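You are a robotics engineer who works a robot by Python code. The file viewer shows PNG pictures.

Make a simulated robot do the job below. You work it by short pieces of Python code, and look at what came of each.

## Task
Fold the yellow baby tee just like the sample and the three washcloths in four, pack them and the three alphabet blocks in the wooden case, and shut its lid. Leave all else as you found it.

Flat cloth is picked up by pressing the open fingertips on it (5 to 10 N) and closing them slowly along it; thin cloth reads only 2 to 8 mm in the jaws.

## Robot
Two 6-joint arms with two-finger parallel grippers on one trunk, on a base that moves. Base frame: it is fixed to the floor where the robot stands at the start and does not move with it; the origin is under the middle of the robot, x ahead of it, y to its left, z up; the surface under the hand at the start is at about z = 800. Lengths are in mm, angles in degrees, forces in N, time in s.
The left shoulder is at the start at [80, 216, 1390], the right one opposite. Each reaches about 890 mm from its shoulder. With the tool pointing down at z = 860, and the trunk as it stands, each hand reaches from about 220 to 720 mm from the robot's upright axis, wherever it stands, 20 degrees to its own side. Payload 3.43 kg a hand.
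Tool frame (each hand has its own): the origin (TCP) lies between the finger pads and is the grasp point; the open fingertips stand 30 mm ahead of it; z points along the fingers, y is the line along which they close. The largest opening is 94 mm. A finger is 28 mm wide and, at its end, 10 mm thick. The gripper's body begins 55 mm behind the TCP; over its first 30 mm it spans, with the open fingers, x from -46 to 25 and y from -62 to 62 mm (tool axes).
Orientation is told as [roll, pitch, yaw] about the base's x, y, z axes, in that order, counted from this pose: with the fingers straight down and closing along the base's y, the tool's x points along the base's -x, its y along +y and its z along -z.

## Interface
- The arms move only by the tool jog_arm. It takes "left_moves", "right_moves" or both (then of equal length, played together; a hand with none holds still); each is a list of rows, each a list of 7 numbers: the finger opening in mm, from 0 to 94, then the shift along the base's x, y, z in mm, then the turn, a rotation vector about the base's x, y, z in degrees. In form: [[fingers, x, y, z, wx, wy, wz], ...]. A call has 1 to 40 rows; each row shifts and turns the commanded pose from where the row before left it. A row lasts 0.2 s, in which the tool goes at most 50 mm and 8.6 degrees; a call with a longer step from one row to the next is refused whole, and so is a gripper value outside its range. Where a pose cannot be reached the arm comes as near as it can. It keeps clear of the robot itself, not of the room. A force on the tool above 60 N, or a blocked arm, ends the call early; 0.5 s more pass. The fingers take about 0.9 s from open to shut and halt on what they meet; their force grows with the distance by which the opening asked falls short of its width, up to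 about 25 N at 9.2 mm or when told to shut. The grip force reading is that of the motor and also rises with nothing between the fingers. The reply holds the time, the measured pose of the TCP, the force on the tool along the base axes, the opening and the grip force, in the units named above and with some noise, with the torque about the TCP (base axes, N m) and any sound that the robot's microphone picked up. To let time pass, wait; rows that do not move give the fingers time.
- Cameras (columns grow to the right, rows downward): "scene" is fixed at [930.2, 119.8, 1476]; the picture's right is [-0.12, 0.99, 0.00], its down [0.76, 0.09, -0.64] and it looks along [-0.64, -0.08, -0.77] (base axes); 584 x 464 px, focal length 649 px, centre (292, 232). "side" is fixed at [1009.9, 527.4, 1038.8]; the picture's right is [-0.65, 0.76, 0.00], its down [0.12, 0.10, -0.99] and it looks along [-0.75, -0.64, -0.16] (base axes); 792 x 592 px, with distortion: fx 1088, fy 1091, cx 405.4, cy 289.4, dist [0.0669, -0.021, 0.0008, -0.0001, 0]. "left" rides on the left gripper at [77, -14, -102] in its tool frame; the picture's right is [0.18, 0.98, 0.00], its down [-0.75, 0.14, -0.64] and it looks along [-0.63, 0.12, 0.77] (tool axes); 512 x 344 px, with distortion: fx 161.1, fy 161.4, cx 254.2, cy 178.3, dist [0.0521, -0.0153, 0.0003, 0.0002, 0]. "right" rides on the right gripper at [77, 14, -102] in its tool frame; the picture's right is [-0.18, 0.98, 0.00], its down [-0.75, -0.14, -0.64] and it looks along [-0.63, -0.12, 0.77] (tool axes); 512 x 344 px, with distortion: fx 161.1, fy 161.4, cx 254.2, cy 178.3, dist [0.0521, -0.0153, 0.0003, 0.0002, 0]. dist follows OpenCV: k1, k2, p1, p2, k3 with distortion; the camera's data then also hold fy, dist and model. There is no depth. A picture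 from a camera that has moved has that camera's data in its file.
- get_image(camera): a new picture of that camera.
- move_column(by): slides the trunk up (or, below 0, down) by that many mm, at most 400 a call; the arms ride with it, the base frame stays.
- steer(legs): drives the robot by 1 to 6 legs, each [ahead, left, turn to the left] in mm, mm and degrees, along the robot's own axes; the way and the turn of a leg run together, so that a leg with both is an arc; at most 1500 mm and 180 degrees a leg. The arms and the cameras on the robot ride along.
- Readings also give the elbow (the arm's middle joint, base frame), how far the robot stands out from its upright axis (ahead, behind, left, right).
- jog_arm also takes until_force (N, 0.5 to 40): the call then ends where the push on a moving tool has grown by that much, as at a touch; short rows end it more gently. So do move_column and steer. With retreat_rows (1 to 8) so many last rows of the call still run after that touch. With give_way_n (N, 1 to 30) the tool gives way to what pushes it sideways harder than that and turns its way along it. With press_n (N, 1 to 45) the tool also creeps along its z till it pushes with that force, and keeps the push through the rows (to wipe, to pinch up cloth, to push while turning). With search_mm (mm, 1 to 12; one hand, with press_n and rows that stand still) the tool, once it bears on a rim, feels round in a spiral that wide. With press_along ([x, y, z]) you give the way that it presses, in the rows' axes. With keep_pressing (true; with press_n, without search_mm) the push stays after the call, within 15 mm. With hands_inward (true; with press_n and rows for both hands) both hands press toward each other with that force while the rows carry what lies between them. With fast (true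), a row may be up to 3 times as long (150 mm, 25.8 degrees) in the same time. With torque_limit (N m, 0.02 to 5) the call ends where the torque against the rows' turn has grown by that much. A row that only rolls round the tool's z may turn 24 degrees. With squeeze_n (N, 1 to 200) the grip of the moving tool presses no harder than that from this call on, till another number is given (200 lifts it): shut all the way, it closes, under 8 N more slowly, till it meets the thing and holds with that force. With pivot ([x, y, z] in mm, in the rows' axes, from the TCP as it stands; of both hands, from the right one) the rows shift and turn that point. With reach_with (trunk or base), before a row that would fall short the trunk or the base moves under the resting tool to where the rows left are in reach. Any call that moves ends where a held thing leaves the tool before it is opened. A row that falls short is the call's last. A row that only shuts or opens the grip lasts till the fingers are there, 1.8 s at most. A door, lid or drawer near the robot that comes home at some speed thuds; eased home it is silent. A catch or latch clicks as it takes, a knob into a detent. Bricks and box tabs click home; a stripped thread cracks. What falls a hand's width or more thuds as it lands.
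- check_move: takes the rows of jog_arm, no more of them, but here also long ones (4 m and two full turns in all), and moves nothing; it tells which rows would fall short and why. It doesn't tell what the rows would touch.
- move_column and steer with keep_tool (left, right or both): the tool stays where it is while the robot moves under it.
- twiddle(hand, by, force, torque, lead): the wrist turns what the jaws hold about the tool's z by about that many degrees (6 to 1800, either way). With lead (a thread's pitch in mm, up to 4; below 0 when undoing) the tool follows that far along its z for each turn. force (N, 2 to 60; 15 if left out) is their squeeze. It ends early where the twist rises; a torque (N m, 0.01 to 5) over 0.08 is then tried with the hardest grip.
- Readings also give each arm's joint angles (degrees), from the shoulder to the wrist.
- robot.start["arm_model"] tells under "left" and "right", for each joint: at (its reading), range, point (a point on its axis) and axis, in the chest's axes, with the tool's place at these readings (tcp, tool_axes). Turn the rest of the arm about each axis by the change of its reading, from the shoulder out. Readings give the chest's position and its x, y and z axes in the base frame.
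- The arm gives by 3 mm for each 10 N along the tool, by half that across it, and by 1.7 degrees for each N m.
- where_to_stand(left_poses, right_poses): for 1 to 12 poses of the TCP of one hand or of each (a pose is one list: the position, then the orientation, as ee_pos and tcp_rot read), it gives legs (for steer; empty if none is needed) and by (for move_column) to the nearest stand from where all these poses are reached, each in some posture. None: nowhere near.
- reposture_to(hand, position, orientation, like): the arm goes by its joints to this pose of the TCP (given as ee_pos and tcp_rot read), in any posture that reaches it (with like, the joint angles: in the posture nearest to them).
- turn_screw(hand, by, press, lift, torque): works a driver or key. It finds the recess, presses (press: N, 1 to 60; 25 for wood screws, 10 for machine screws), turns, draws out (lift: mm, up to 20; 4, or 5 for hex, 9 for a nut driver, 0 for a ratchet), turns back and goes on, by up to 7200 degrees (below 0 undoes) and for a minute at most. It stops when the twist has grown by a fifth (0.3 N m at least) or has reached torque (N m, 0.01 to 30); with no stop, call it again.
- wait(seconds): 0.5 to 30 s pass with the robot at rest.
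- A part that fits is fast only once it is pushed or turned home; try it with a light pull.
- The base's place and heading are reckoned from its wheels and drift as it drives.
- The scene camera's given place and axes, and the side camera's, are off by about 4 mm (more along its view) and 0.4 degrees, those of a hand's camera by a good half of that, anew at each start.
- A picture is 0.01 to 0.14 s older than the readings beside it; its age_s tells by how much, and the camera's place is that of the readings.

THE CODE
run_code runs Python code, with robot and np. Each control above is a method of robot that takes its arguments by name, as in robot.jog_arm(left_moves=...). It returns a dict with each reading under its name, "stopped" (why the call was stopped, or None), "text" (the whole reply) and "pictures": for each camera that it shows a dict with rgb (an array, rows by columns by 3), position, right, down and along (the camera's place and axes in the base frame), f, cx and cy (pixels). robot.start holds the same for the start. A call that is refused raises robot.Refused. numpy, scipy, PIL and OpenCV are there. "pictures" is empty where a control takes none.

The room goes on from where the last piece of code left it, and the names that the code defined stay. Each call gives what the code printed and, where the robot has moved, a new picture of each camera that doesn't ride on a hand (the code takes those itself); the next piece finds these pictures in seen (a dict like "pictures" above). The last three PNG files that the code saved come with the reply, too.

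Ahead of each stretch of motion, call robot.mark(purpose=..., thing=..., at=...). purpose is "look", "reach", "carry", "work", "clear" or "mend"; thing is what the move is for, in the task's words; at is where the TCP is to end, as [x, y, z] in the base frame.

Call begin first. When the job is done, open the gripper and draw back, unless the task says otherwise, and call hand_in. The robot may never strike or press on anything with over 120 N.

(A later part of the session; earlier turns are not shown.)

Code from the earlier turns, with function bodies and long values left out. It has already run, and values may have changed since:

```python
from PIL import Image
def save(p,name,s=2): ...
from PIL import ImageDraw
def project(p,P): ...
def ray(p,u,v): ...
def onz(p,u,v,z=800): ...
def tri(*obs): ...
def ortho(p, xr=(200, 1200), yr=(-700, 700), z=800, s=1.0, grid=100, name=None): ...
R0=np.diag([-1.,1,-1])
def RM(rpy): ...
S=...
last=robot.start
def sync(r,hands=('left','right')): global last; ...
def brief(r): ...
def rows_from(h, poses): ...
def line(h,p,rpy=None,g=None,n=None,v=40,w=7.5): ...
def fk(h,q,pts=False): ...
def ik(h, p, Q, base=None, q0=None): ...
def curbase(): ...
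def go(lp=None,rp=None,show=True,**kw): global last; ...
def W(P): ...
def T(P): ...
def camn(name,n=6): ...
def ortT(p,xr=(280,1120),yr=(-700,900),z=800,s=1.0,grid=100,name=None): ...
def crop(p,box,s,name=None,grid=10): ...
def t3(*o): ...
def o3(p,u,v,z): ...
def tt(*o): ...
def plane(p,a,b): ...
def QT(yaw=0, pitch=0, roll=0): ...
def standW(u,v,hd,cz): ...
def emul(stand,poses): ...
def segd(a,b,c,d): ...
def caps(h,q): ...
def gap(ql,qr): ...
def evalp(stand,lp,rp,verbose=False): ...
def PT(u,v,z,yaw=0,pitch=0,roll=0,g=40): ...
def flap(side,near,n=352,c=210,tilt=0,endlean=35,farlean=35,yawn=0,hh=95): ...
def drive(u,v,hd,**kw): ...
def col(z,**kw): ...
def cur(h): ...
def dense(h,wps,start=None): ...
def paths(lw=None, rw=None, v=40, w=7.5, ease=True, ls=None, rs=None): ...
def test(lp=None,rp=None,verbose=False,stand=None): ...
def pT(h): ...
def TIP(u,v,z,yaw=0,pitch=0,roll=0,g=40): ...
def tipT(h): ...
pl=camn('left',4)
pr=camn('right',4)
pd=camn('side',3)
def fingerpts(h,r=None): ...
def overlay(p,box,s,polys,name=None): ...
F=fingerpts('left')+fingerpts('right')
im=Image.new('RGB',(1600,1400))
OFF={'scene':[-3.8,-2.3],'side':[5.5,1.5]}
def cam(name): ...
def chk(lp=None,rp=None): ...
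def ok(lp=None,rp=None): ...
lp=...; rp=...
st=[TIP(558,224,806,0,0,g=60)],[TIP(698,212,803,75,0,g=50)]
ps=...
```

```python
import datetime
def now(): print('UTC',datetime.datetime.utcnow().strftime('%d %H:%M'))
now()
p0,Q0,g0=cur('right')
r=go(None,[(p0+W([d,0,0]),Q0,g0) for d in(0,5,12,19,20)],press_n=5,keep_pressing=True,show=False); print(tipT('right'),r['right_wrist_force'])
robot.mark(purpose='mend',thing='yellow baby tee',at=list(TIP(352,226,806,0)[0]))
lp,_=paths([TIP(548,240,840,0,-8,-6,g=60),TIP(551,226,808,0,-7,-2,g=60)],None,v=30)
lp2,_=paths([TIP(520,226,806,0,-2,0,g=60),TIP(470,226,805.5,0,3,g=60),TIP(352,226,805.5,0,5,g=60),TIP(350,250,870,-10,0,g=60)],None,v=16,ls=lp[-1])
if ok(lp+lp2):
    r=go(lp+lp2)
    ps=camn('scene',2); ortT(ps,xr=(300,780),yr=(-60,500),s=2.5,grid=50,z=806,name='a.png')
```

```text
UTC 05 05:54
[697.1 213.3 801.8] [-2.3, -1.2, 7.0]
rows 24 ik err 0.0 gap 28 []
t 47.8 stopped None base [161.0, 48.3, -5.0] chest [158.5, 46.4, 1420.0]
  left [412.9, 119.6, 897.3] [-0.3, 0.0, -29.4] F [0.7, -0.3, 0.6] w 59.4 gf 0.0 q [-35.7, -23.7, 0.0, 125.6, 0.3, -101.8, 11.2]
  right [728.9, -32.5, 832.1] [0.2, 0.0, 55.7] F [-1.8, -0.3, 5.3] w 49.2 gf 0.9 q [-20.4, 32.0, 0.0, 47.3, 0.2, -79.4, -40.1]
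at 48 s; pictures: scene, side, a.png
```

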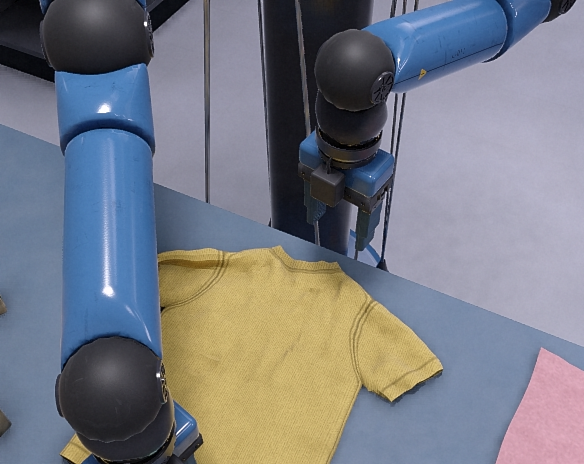

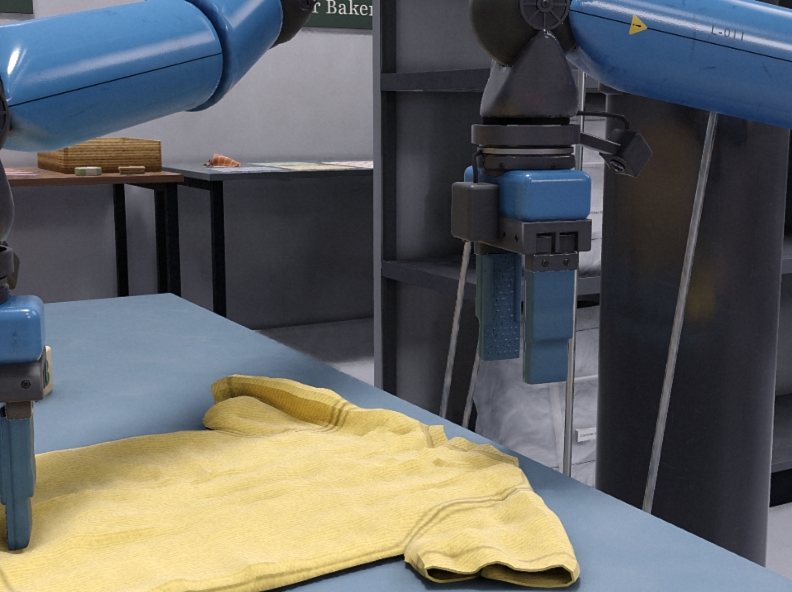

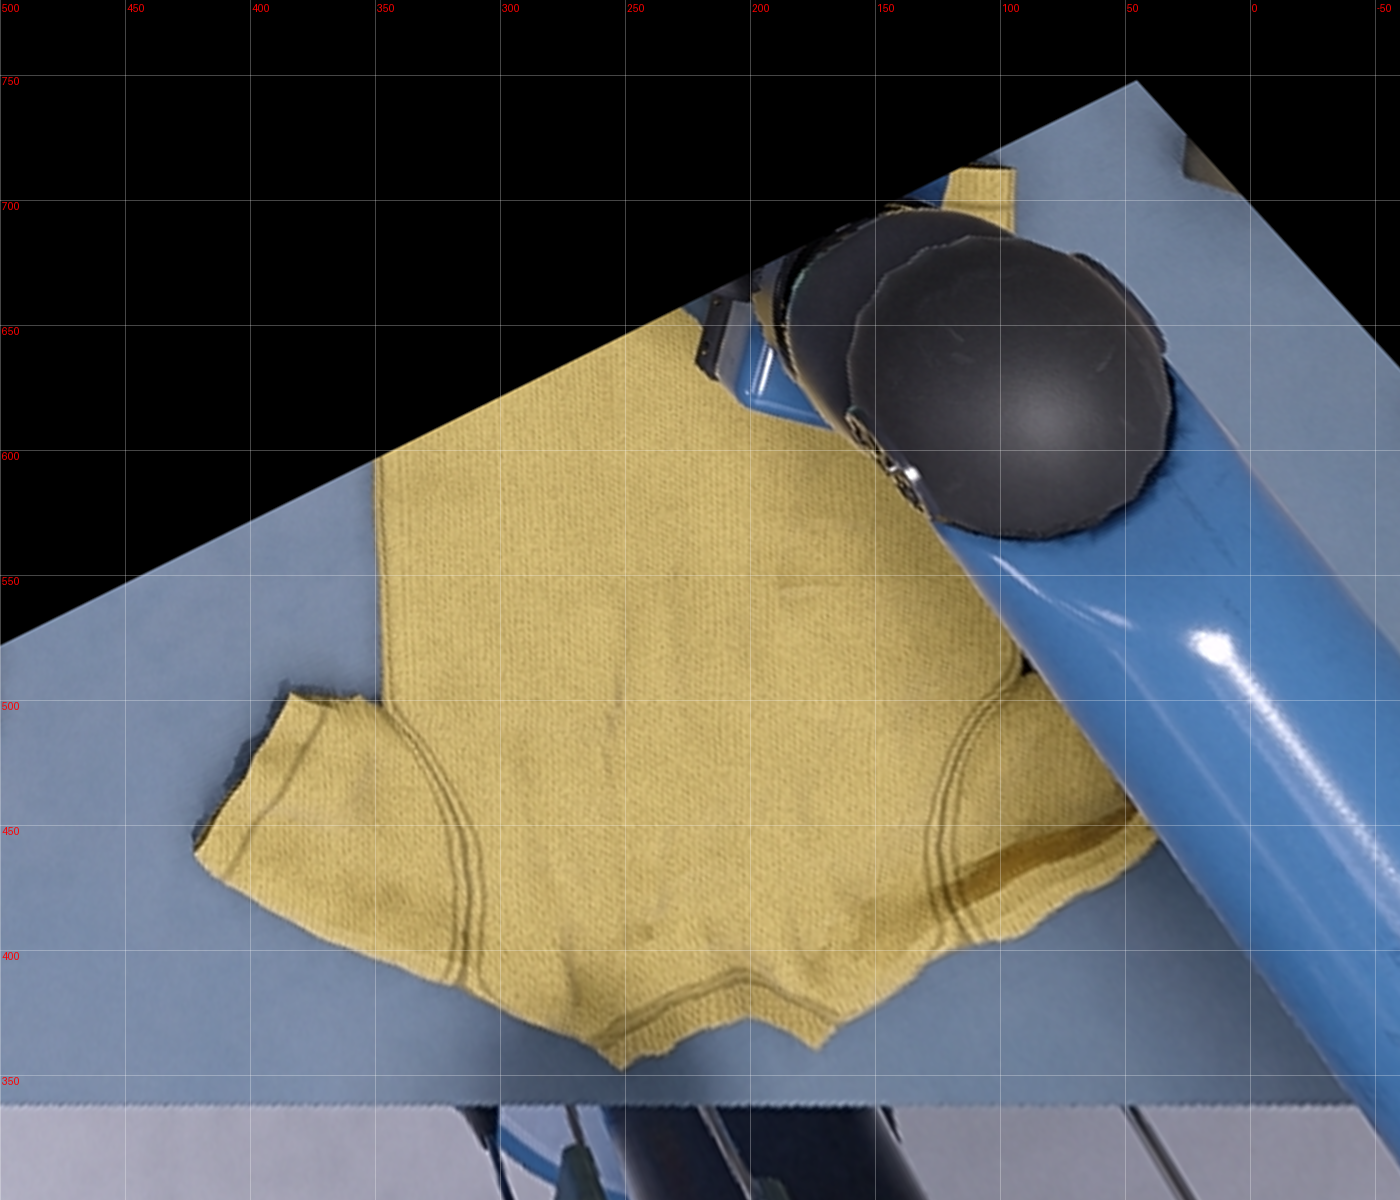

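```python
def arcK(P0,P1,h,ts):
    P0=np.array(P0,float);P1=np.array(P1,float);out=[]
    for t in ts:
        a=np.pi*t; q=P0+(P1-P0)*(1-np.cos(a))/2; q[2]=P0[2]+(P1[2]-P0[2])*t+h*np.sin(a); out.append(q)
    return out
ts=np.linspace(0,1,7)
for (l0,l1,pt,f0,f1) in((0,30,30,0,45),(-25,30,30,0,45),(-25,35,20,0,55),(-25,40,30,-15,60),(-25,25,20,0,50)):
    A=[TIP(*q,-121+20*t,-pt*min(1,2*t),l0+(l1-l0)*t,g=0) for q,t in zip(arcK([465,394,803],[465,184,815],85,ts),ts)]
    B=[TIP(*q,-90,0,f0+(f1-f0)*t,g=0) for q,t in zip(arcK([690,352,803],[690,248,815],40,ts),ts)]
    print(l0,l1,pt,f0,f1); test(A,B); chk([TIP(465,394,900,-121)]+A,[TIP(690,300,900,-10)]+B)
```

```text
0 30 30 0 45
rows 7 ik err 33.8 gap 55 [(0, 0, 34), (1, 0, 5)]
left hand would fall short: row 7, 8 (row 7: the arm would meet the robot's body; short by 3.0 mm and 0.0 degrees; no clear posture reaches the last pose from here; it does with the base -100.0 mm ahead and 0.0 to the left; it does with the tool turned by [-10.0, 10.0, -5.0] degrees about the base axes; with reach_with the robot looks for a place from which the rows are in reach)
right hand would fall short: row 2, 3 (row 2: the arm is stretched; short by 54.0 mm and 39.0 degrees; another posture of the arm reaches the last pose; with reach_with the robot looks for a place from which the rows are in reach)
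-25 30 30 0 45
rows 7 ik err 33.8 gap 63 [(0, 0, 34), (1, 0, 5)]
left hand would fall short: row 8 (row 8: the arm would meet the robot's body; short by 36.0 mm and 6.0 degrees; no clear posture reaches the last pose from here; it does with the base -100.0 mm ahead and 0.0 to the left; it does with the tool turned by [-10.0, 10.0, -5.0] degrees about the base axes; with reach_with the robot looks for a place from which the rows are in reach)
right hand would fall short: row 2, 3 (row 2: the arm is stretched; short by 54.0 mm and 39.0 degrees; another posture of the arm reaches the last pose; with reach_with the robot looks for a place from which the rows are in reach)
-25 35 20 0 55
rows 7 ik err 33.8 gap 39 [(0, 0, 34), (1, 0, 2)]
left hand would fall short: row 8 (row 8: the arm would meet the robot's body; short by 38.0 mm and 8.0 degrees; no clear posture reaches the last pose from here; it does with the base -100.0 mm ahead and 0.0 to the left; it does with the tool turned by [-11.0, 10.0, -2.0] degrees about the base axes; with reach_with the robot looks for a place from which the rows are in reach)
right hand would fall short: row 2, 3 (row 2: the arm is stretched; short by 54.0 mm and 39.0 degrees; another posture of the arm reaches the last pose; with reach_with the robot looks for a place from which the rows are in reach)
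-25 40 30 -15 60
rows 7 ik err 68.6 gap 54 [(0, 0, 69), (1, 0, 26)]
left hand would fall short: row 7, 8 (row 7: the arm would meet the robot's body; short by 13.0 mm and 2.0 degrees; no clear posture reaches the last pose from here; it does with the base -100.0 mm ahead and 0.0 to the left; it does with the tool turned by [-19.0, 22.0, -8.0] degrees about the base axes; with reach_with the robot looks for a place from which the rows are in reach)
right hand would fall short: row 2, 3, 4 (row 2: the arm is stretched; short by 70.0 mm and 49.0 degrees; another posture of the arm reaches the last pose; with reach_with the robot looks for a place from which the rows are in reach)
-25 25 20 0 50
rows 7 ik err 33.8 gap 48 [(0, 0, 34), (1, 0, 4)]
left hand would fall short: row 8 (row 8: the arm would meet the robot's body; short by 6.0 mm and 1.0 degrees; no clear posture reaches the last pose from here; it does with the base -71.0 mm ahead and 71.0 to the left; it does with the tool turned by [7.0, 11.0, 7.0] degrees about the base axes; with reach_with the robot looks for a place from which the rows are in reach)
right hand would fall short: row 2, 3 (row 2: the arm is stretched; short by 54.0 mm and 39.0 degrees; another posture of the arm reaches the last pose; with reach_with the robot looks for a place from which the rows are in reach)
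at 48 s; pictures: scene, side
```

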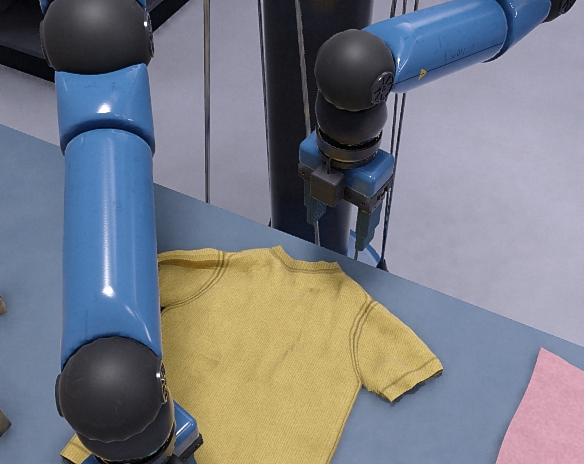

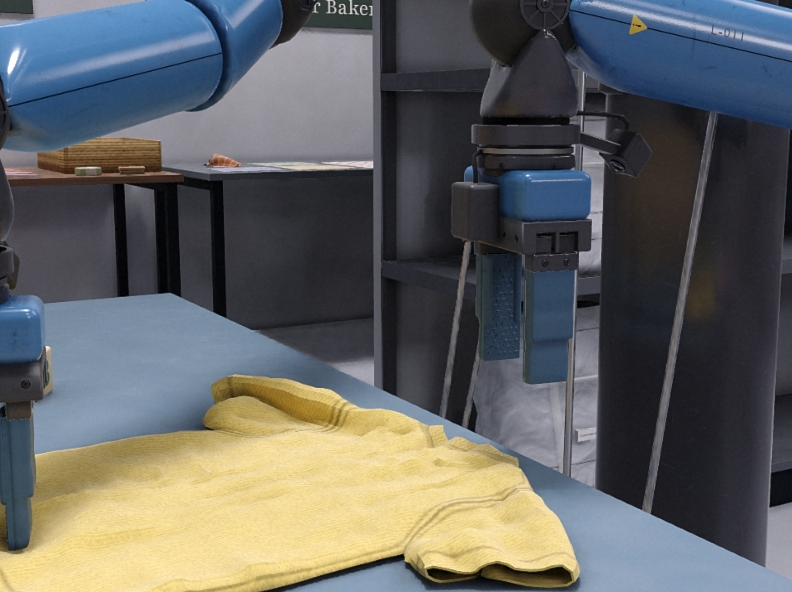

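```python
st=list(curbase()); st[3]=1362
for (l0,l1,pt,f0,f1) in((-15,25,10,0,40),(-15,25,15,0,40),(-15,30,12,0,40)):
    A=[TIP(*q,-121+20*t,-pt*min(1,2*t),l0+(l1-l0)*t,g=0) for q,t in zip(arcK([465,394,803],[465,184,815],85,ts),ts)]
    B=[TIP(*q,90,0,f0+(f1-f0)*t,g=0) for q,t in zip(arcK([690,352,803],[690,248,815],40,ts),ts)]
    print(l0,l1,pt,f0,f1); test(A,B,stand=st); chk(emul(st,[TIP(465,394,850,-121)]+A),emul(st,[TIP(690,300,850,90)]+B))
robot.mark(purpose='reach',thing='yellow baby tee',at=list(TIP(465,394,803,-121)[0]))
lp,rp=paths([TIP(375,290,880,-35,-4,-3,g=55),TIP(462,398,905,-121,0,-15,g=40)],[TIP(696,216,835,77,0,g=45),TIP(686,345,905,90,0,g=34)],v=36)
if ok(lp,rp):
    r=go(lp,rp,show=False); r=col(1362)
    ps=camn('scene',2); ortT(ps,xr=(300,780),yr=(-60,500),s=2.5,grid=50,z=806,name='a.png')
    pl=camn('left',3);pr=camn('right',3)
    ortT(pl,xr=(330,630),yr=(150,500),s=3,grid=20,z=806,name='b.png');ortT(pr,xr=(560,800),yr=(140,460),s=3,grid=20,z=805,name='c.png')
```

```text
-15 25 10 0 40
rows 7 ik err 8.8 gap 2 [(0, 0, 9)]
right hand would fall short: row 2 (row 2: the arm is stretched; short by 12.0 mm and 0.0 degrees; another posture of the arm reaches the last pose; with reach_with the robot looks for a place from which the rows are in reach)
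-15 25 15 0 40
rows 7 ik err 8.8 gap 12 [(0, 0, 9)]
right hand would fall short: row 2 (row 2: the arm is stretched; short by 12.0 mm and 0.0 degrees; another posture of the arm reaches the last pose; with reach_with the robot looks for a place from which the rows are in reach)
-15 30 12 0 40
rows 7 ik err 8.8 gap -9 [(0, 0, 9)]
right hand would fall short: row 2 (row 2: the arm is stretched; short by 12.0 mm and 0.0 degrees; another posture of the arm reaches the last pose; with reach_with the robot looks for a place from which the rows are in reach)
rows 16 ik err 2.3 gap 85 [(15, 2, 0)]
t 52.6 stopped None base [161.0, 48.3, -5.0] chest [158.8, 46.3, 1362.2]
  left [570.8, 228.4, 874.0] [7.6, -12.7, -141.1] F [-1.2, -0.5, -0.9] w 40.5 gf 0.0 q [8.8, -2.4, 0.0, 112.4, 14.9, -115.3, -138.4]
  right [762.0, 94.8, 876.2] [-0.4, 0.0, 69.9] F [0.1, 1.2, 0.3] w 33.9 gf 0.0 q [-31.4, 47.0, 0.0, 38.6, -0.3, -85.4, -43.3]
at 53 s; pictures: scene, side, a.png, b.png, c.png
```

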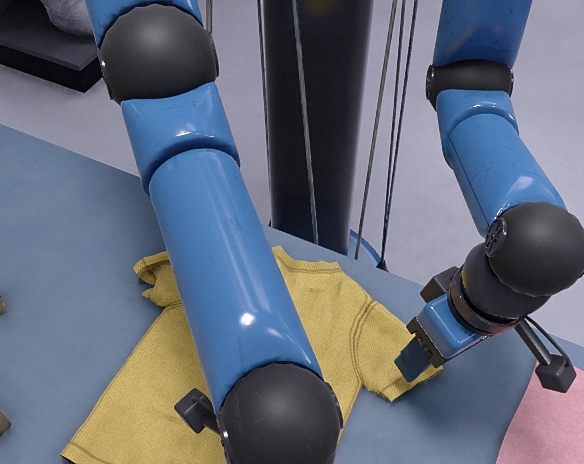

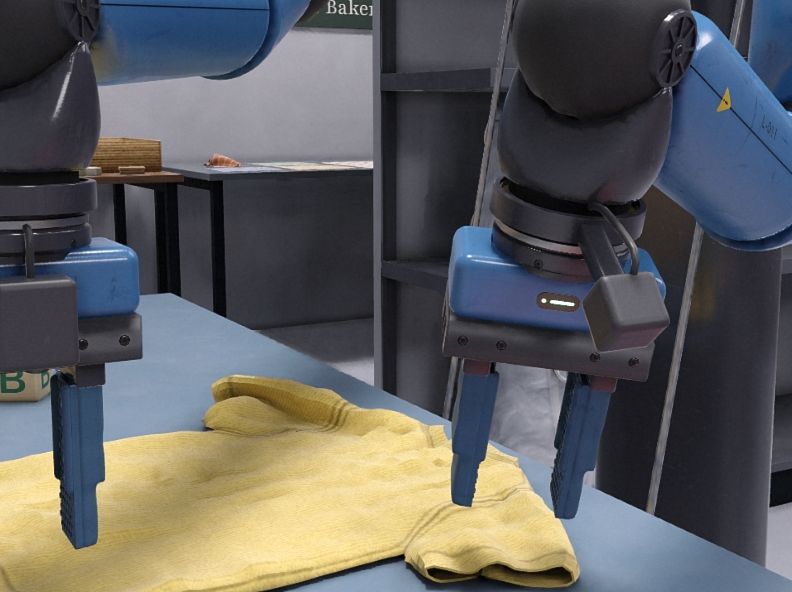

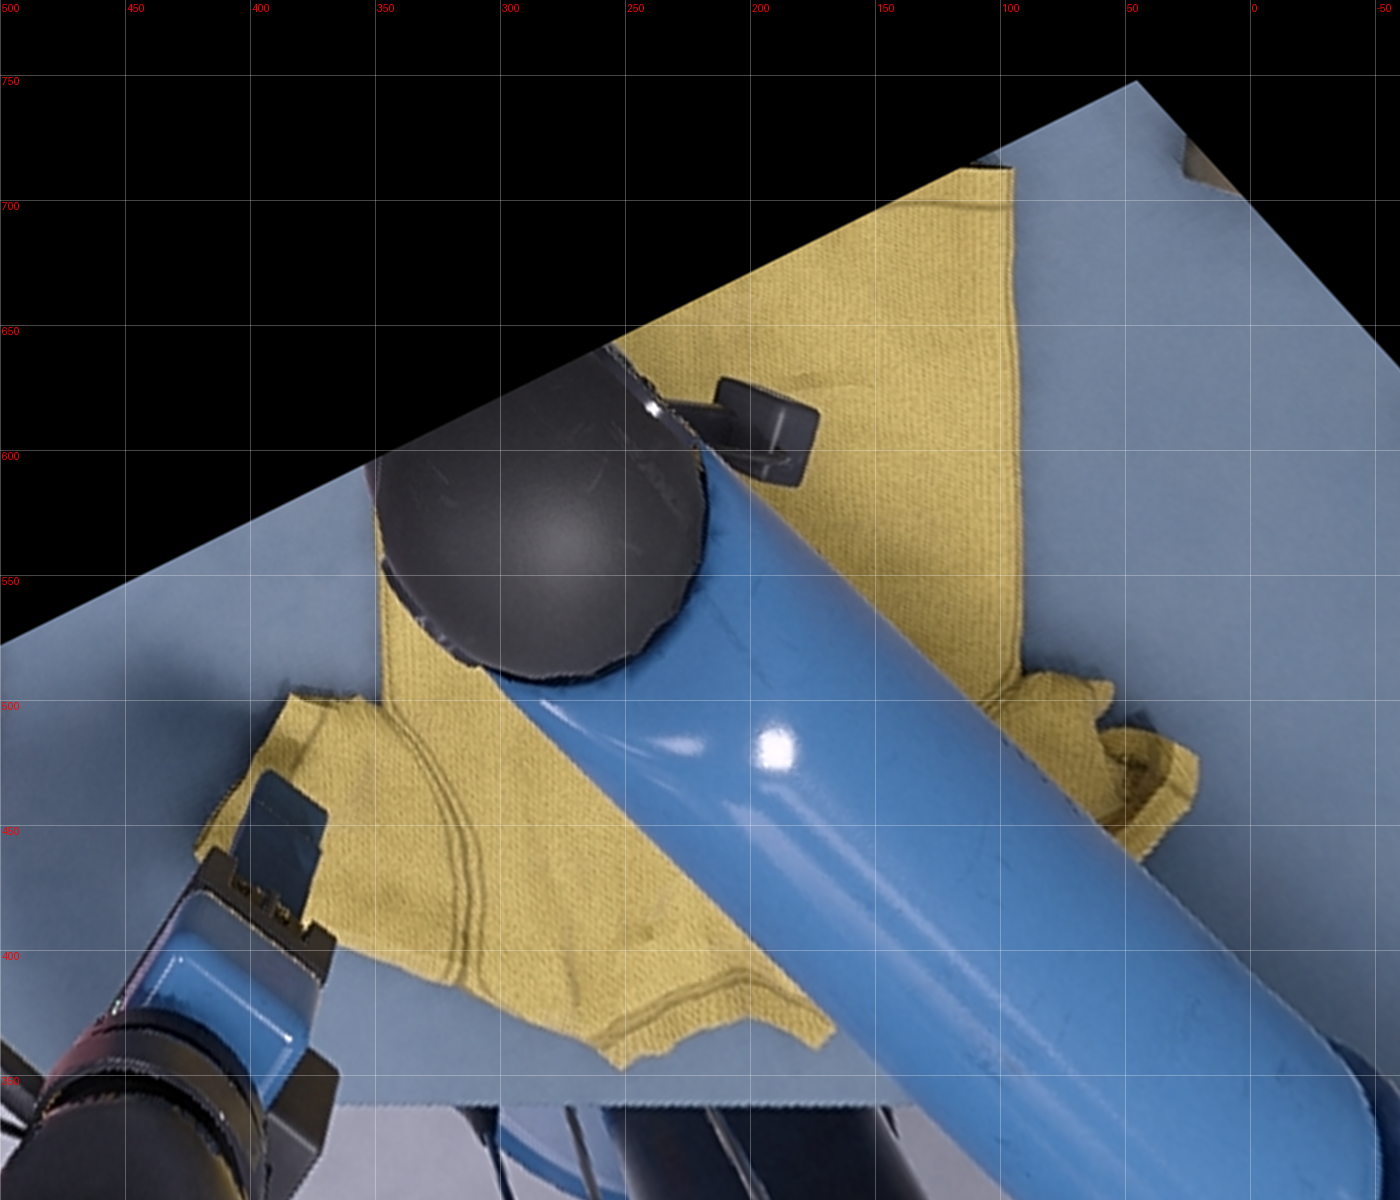

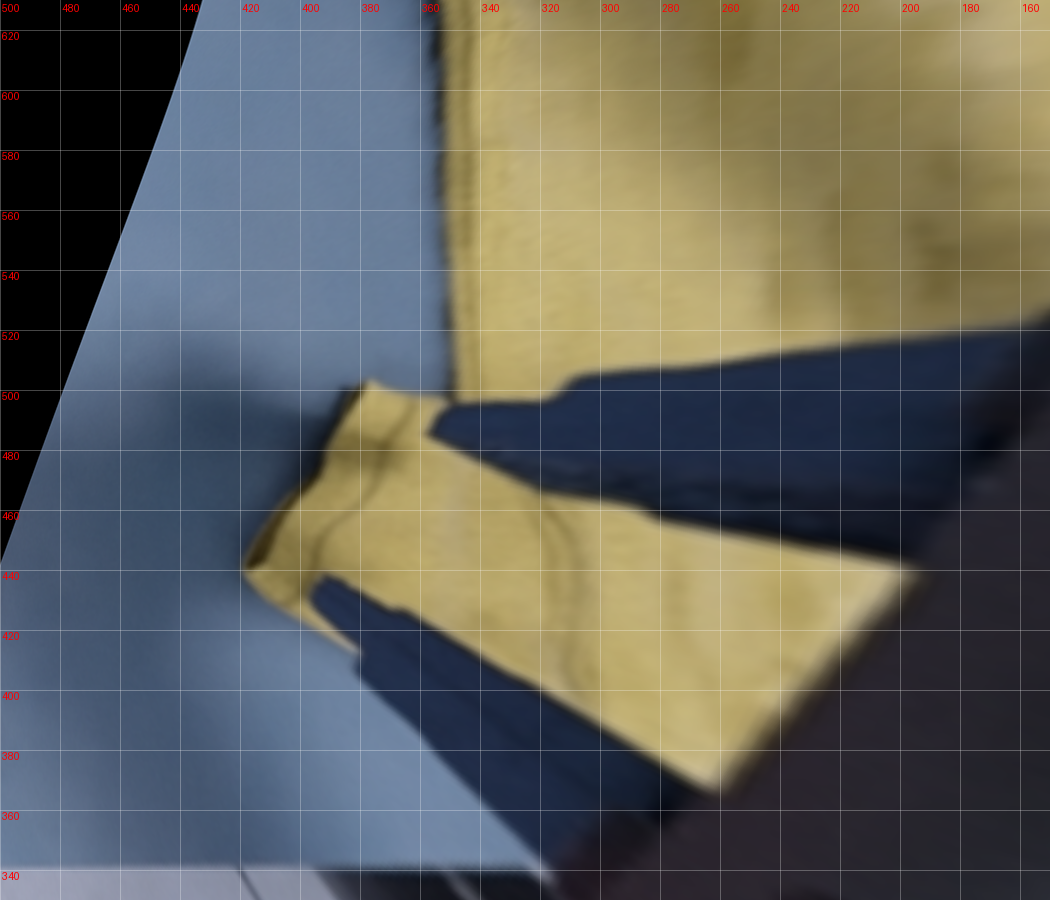

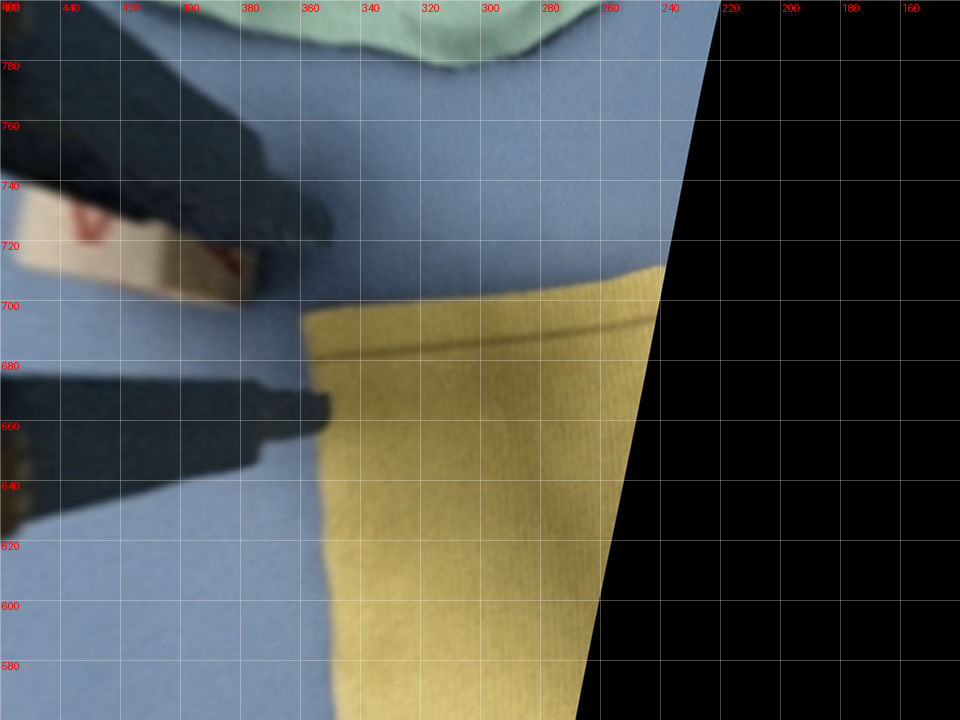

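```python
def pinch(hands,shift={},f=7,pre=6,G=None,show=True):
    # press the open tips on the cloth, then close while pressing; shift: table-axis travel during closing
    a={h:[cur(h)]*pre for h in hands}
    r=go(a.get('left'),a.get('right'),press_n=f,show=False)
    k=0
    while min(r[h+'_wrist_force'][2] for h in hands)<f-3.5 and k<3:
        a={h:[cur(h)]*4 for h in hands}; r=go(a.get('left'),a.get('right'),press_n=f,show=False); k+=1
    print('touch',[(h,tipT(h).tolist(),r[h+'_wrist_force']) for h in hands])
    g0=max(S[h]['g'] for h in hands); n=max(4,int(round(g0/6)))
    a={}
    for h in hands:
        p,Q,g=cur(h); d=W(np.r_[shift.get(h,[0,0]),0])
        a[h]=[(p+d*t,Q,g*(1-t)) for t in np.arange(1,n+1)/n]; a[h]+=[a[h][-1]]*3
    r=go(a.get('left'),a.get('right'),press_n=f,show=show); return r
def views(name='h.png',hands=('left','right'),n=1):
    im=Image.new('RGB',(1024,520*len(hands)))
    for i,h in enumerate(hands):
        im.paste(Image.fromarray(camn(h,n)['rgb']).resize((1024,688),Image.BICUBIC).crop((0,0,1024,520)),(0,520*i))
    im.save(name)
for (l1,pt,f1) in((18,18,40),(22,20,40),(20,24,40),(15,20,35)):
    A=[TIP(*q,-121+20*t,-pt*min(1,2*t),l1*t,g=0) for q,t in zip(arcK([471,393,803],[480,186,815],85,ts),ts)]
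    B=[TIP(*q,90,0,f1*t,g=0) for q,t in zip(arcK([655,351,803],[660,246,815],40,ts),ts)]
    print(l1,pt,f1); test(A,B); chk(A,B)
lp,rp=paths([TIP(464,393,830,-121,g=38),TIP(464,393,808,-121,g=38)],[TIP(667,350,830,92,g=34),TIP(667,350,807,92,g=34)],v=22)
if ok(lp,rp):
    r=go(lp,rp,show=False)
    r=pinch(('left','right'),{'left':[7,0],'right':[-12,0]}); views()
```

```text
18 18 40
rows 7 ik err 0.0 gap 34 []
22 20 40
rows 7 ik err 0.0 gap 24 []
20 24 40
rows 7 ik err 0.0 gap 38 []
15 20 35
rows 7 ik err 0.0 gap 39 []
rows 5 ik err 0.0 gap 58 []
touch [('left', [463.6, 393.0, 803.0], [1.4, -0.5, 6.1]), ('right', [667.3, 350.7, 802.0], [-2.1, -3.1, 7.7])]
t 57.4 stopped None base [161.0, 48.3, -5.0] chest [157.7, 45.8, 1362.2]
  left [575.1, 213.1, 833.0] [0.1, -0.1, -140.6] F [-0.7, -1.8, 7.3] w 4.2 gf 18.7 q [-2.4, -5.1, 0.0, 108.9, 0.2, -103.7, -133.4]
  right [735.6, 111.8, 832.2] [-0.2, 0.0, 72.7] F [2.0, -0.4, 6.7] w 3.3 gf 23.7 q [-34.0, 46.2, 0.0, 31.9, -0.1, -78.1, -43.6]
at 57 s; pictures: scene, side, h.png
```

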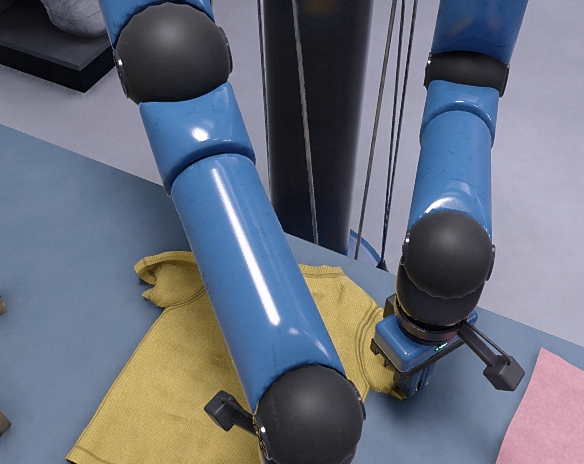

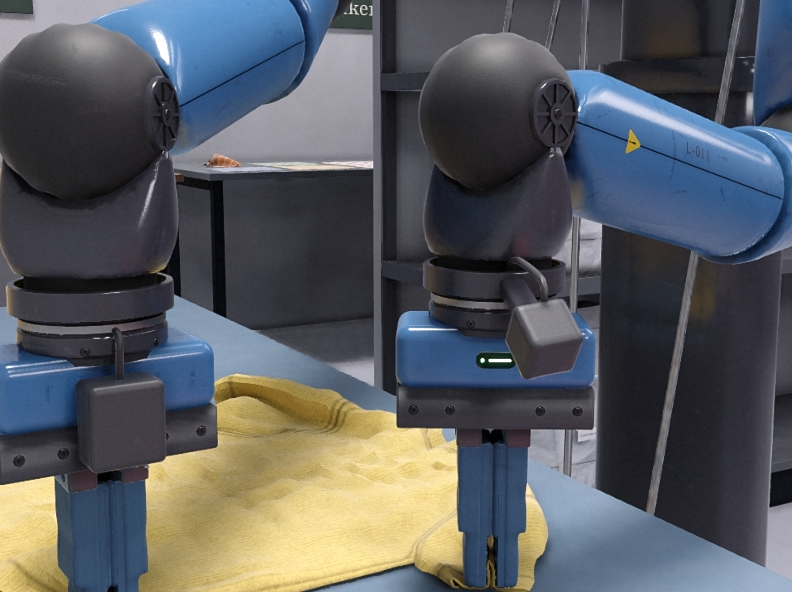

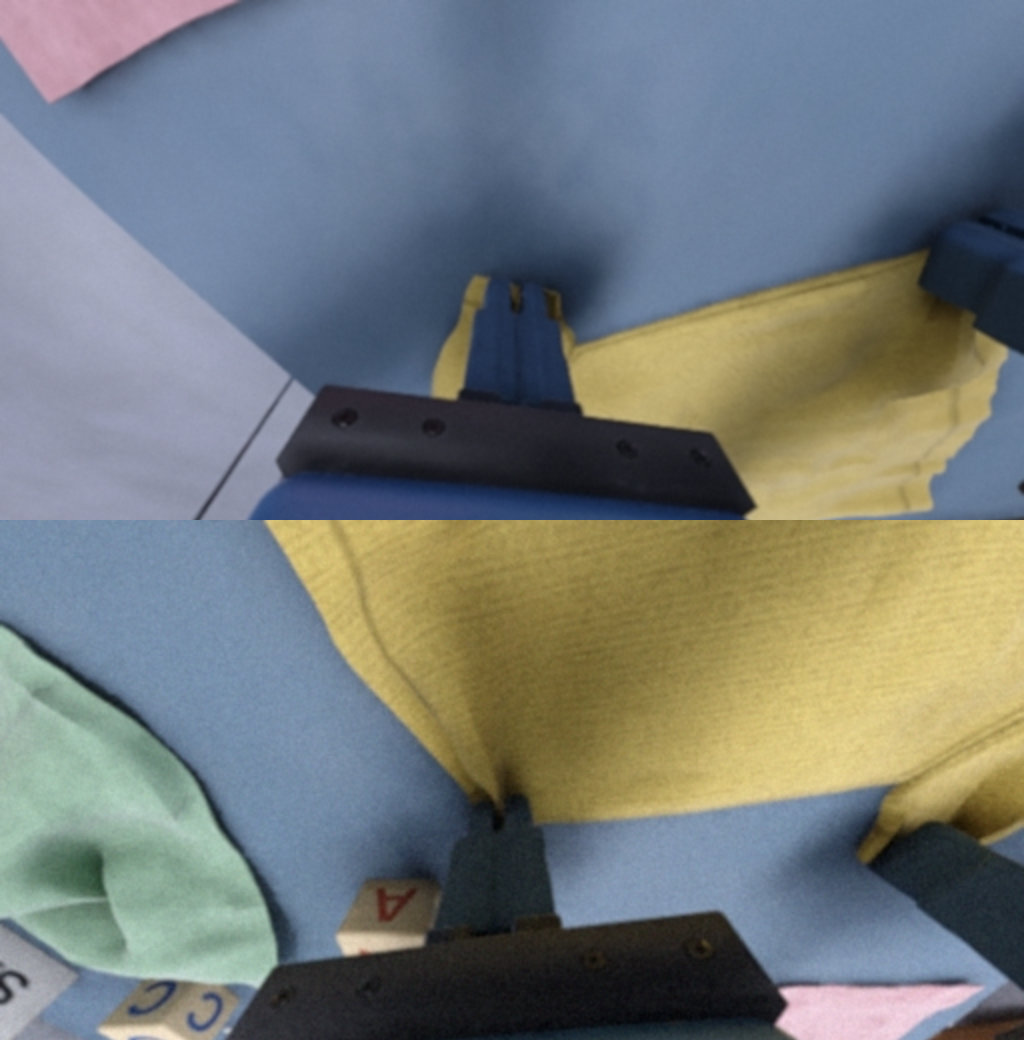

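```python
robot.mark(purpose='work',thing='yellow baby tee',at=list(TIP(478,218,820,-101,-20,20)[0]))
ts=np.linspace(0,1,7)[1:]
a0=tipT('left');b0=tipT('right')
A=[TIP(*q,-121+20*t,-20*min(1,2*t),20*t,g=0) for q,t in zip(arcK(a0,[478,218,822],72,ts),ts)]
B=[TIP(*q,92,0,42*t,g=0) for q,t in zip(arcK(b0,[659,274,821],30,ts),ts)]
lp,rp=paths(A,B,v=18,w=5)
if ok(lp,rp):
    r=go(lp,rp); views()
    ps=camn('scene',2); ortT(ps,xr=(300,780),yr=(-60,500),s=2.5,grid=50,z=806,name='a.png')
```

```text
rows 16 ik err 0.0 gap 43 []
t 61.0 stopped None base [161.0, 48.3, -5.0] chest [158.5, 46.2, 1362.3]
  left [510.0, 40.4, 845.8] [15.6, 23.3, -120.9] F [1.2, 0.4, 1.2] w 4.2 gf 18.7 q [-51.8, -8.4, 0.0, 110.2, -27.5, -96.1, -71.8]
  right [704.4, 19.3, 841.5] [-1.8, -42.5, 73.2] F [-0.6, -2.0, 3.4] w 3.3 gf 24.0 q [-13.1, 14.1, 0.0, 77.6, 38.7, -73.0, -69.6]
at 61 s; pictures: scene, side, h.png, a.png
```

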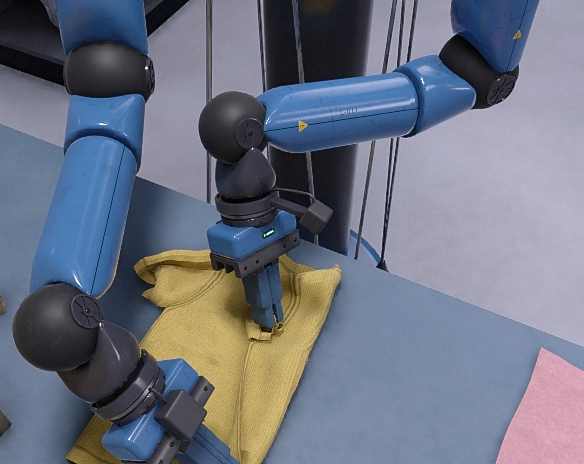

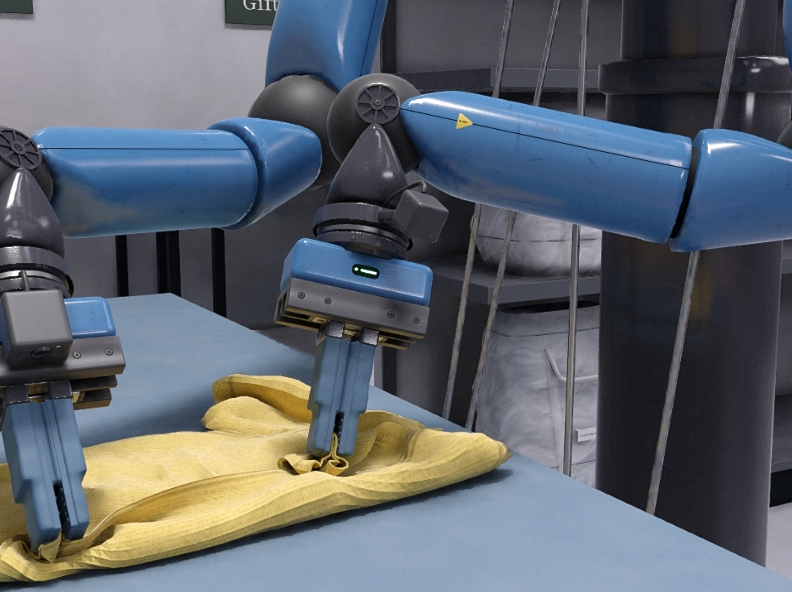

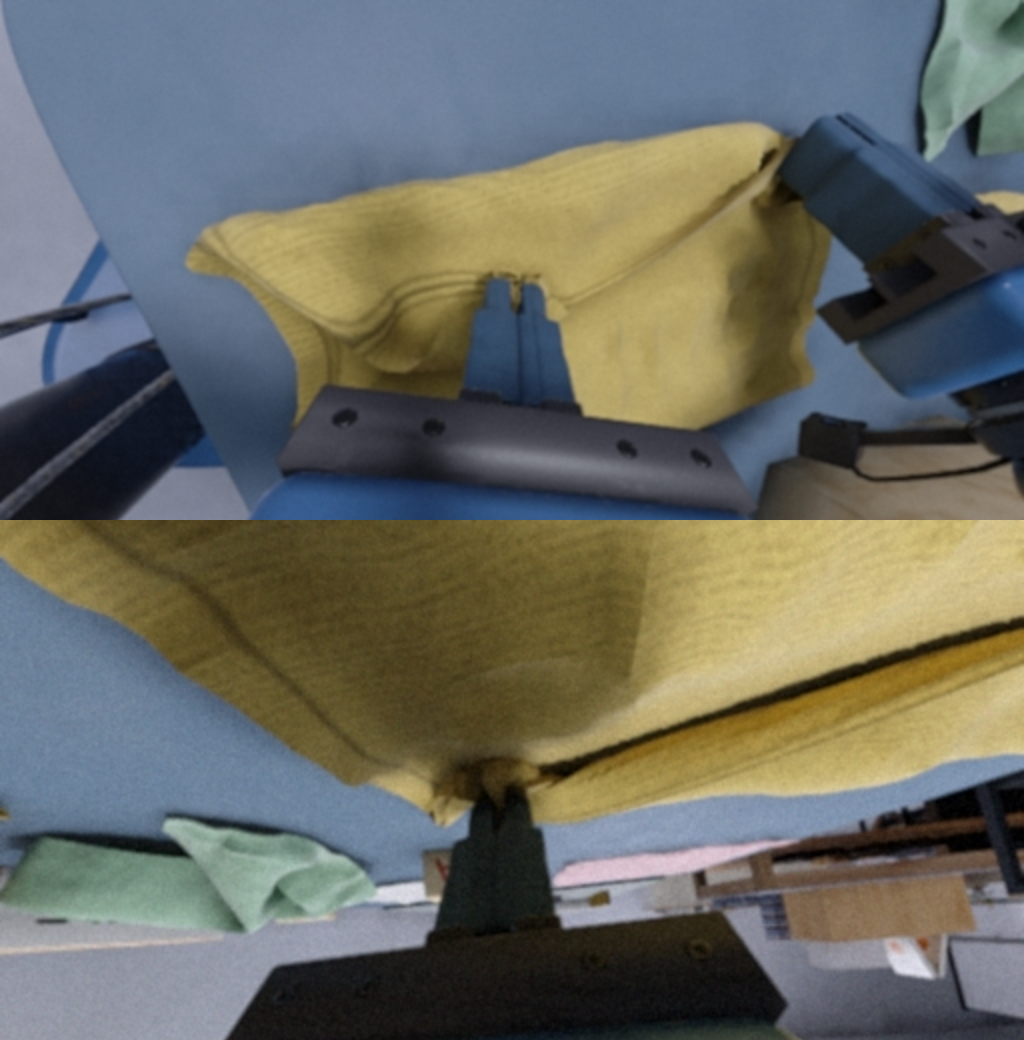

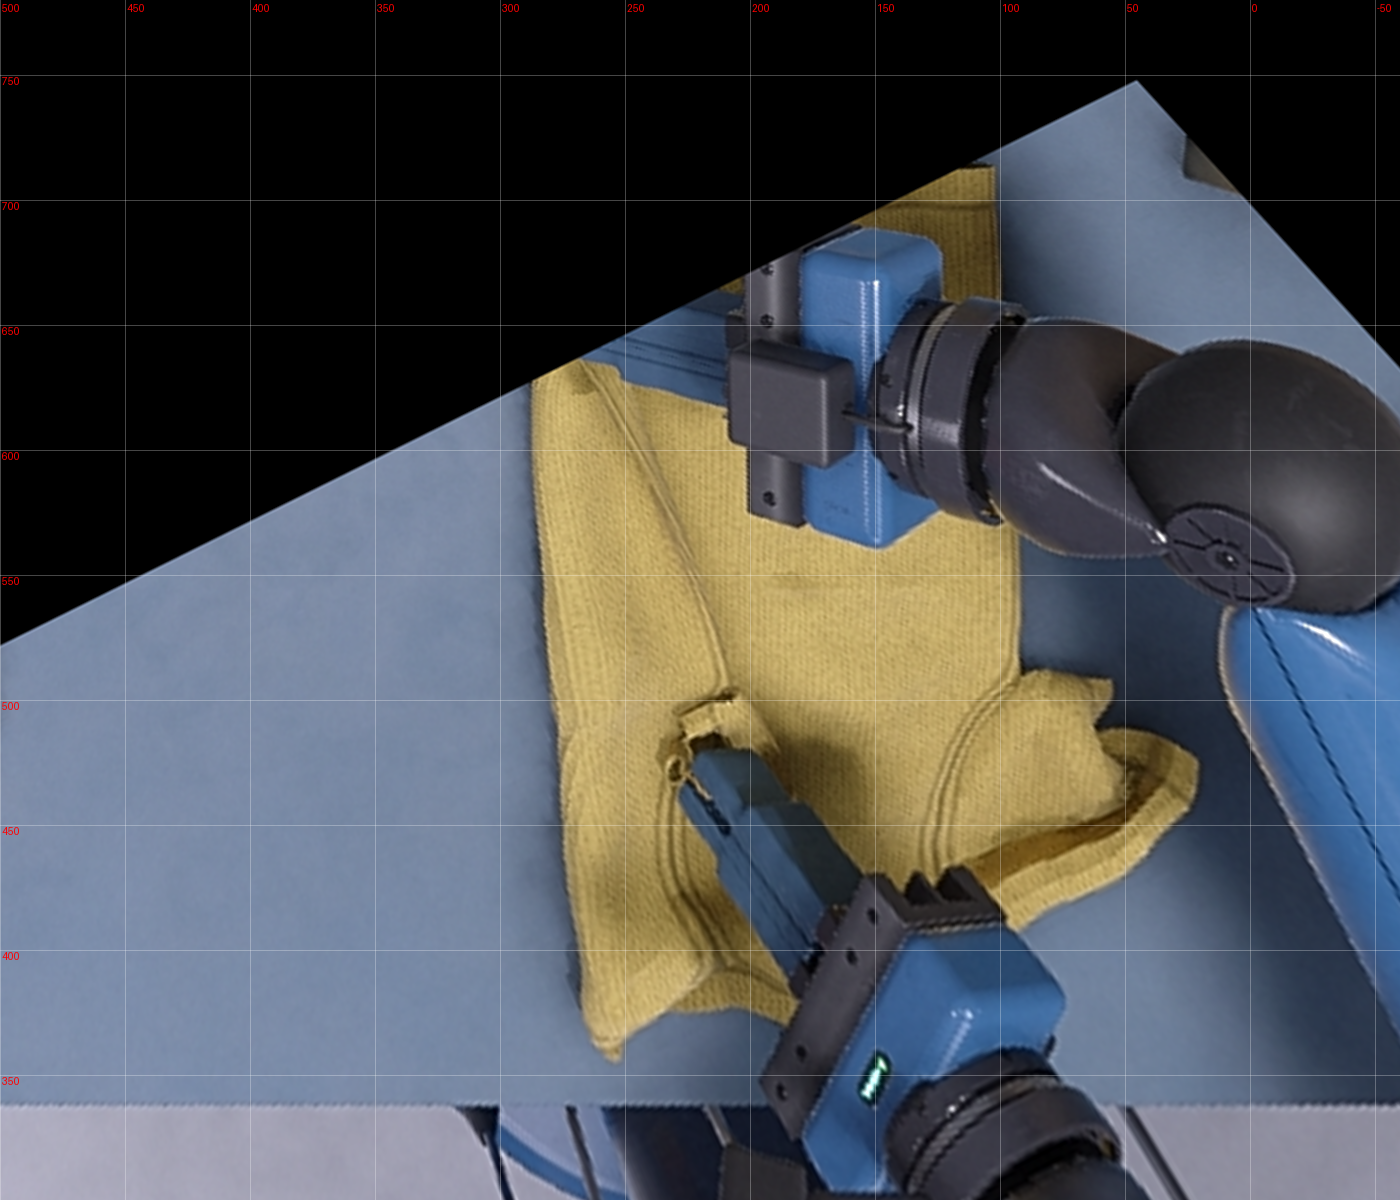

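```python
robot.mark(purpose='mend',thing='yellow baby tee',at=list(TIP(474,243,868,-101,-20,30)[0]))
lp,rp=paths([TIP(476,230,850,-101,-20,25,g=0),TIP(474,243,868,-101,-20,32,g=0)],[TIP(658,280,832,92,0,44,g=0),TIP(657,284,838,92,0,46,g=0)],v=14,w=4)
if ok(lp,rp):
    r=go(lp,rp); views()
    ps=camn('scene',2); ortT(ps,xr=(300,780),yr=(-60,500),s=2.5,grid=50,z=810,name='a.png')
```

```text
rows 5 ik err 0.0 gap 43 []
t 62.5 stopped None base [161.0, 48.3, -5.0] chest [158.9, 46.3, 1362.2]
  left [513.3, 60.8, 889.5] [13.0, 35.4, -122.2] F [-0.9, -1.2, 0.7] w 4.2 gf 18.6 q [-54.9, -6.8, 0.0, 113.2, -39.1, -106.5, -78.1]
  right [705.9, 27.8, 855.7] [-1.8, -45.9, 73.3] F [-0.6, -3.5, 0.5] w 3.3 gf 24.1 q [-13.2, 13.9, 0.0, 79.1, 41.9, -72.8, -69.7]
at 62 s; pictures: scene, side, h.png, a.png
```

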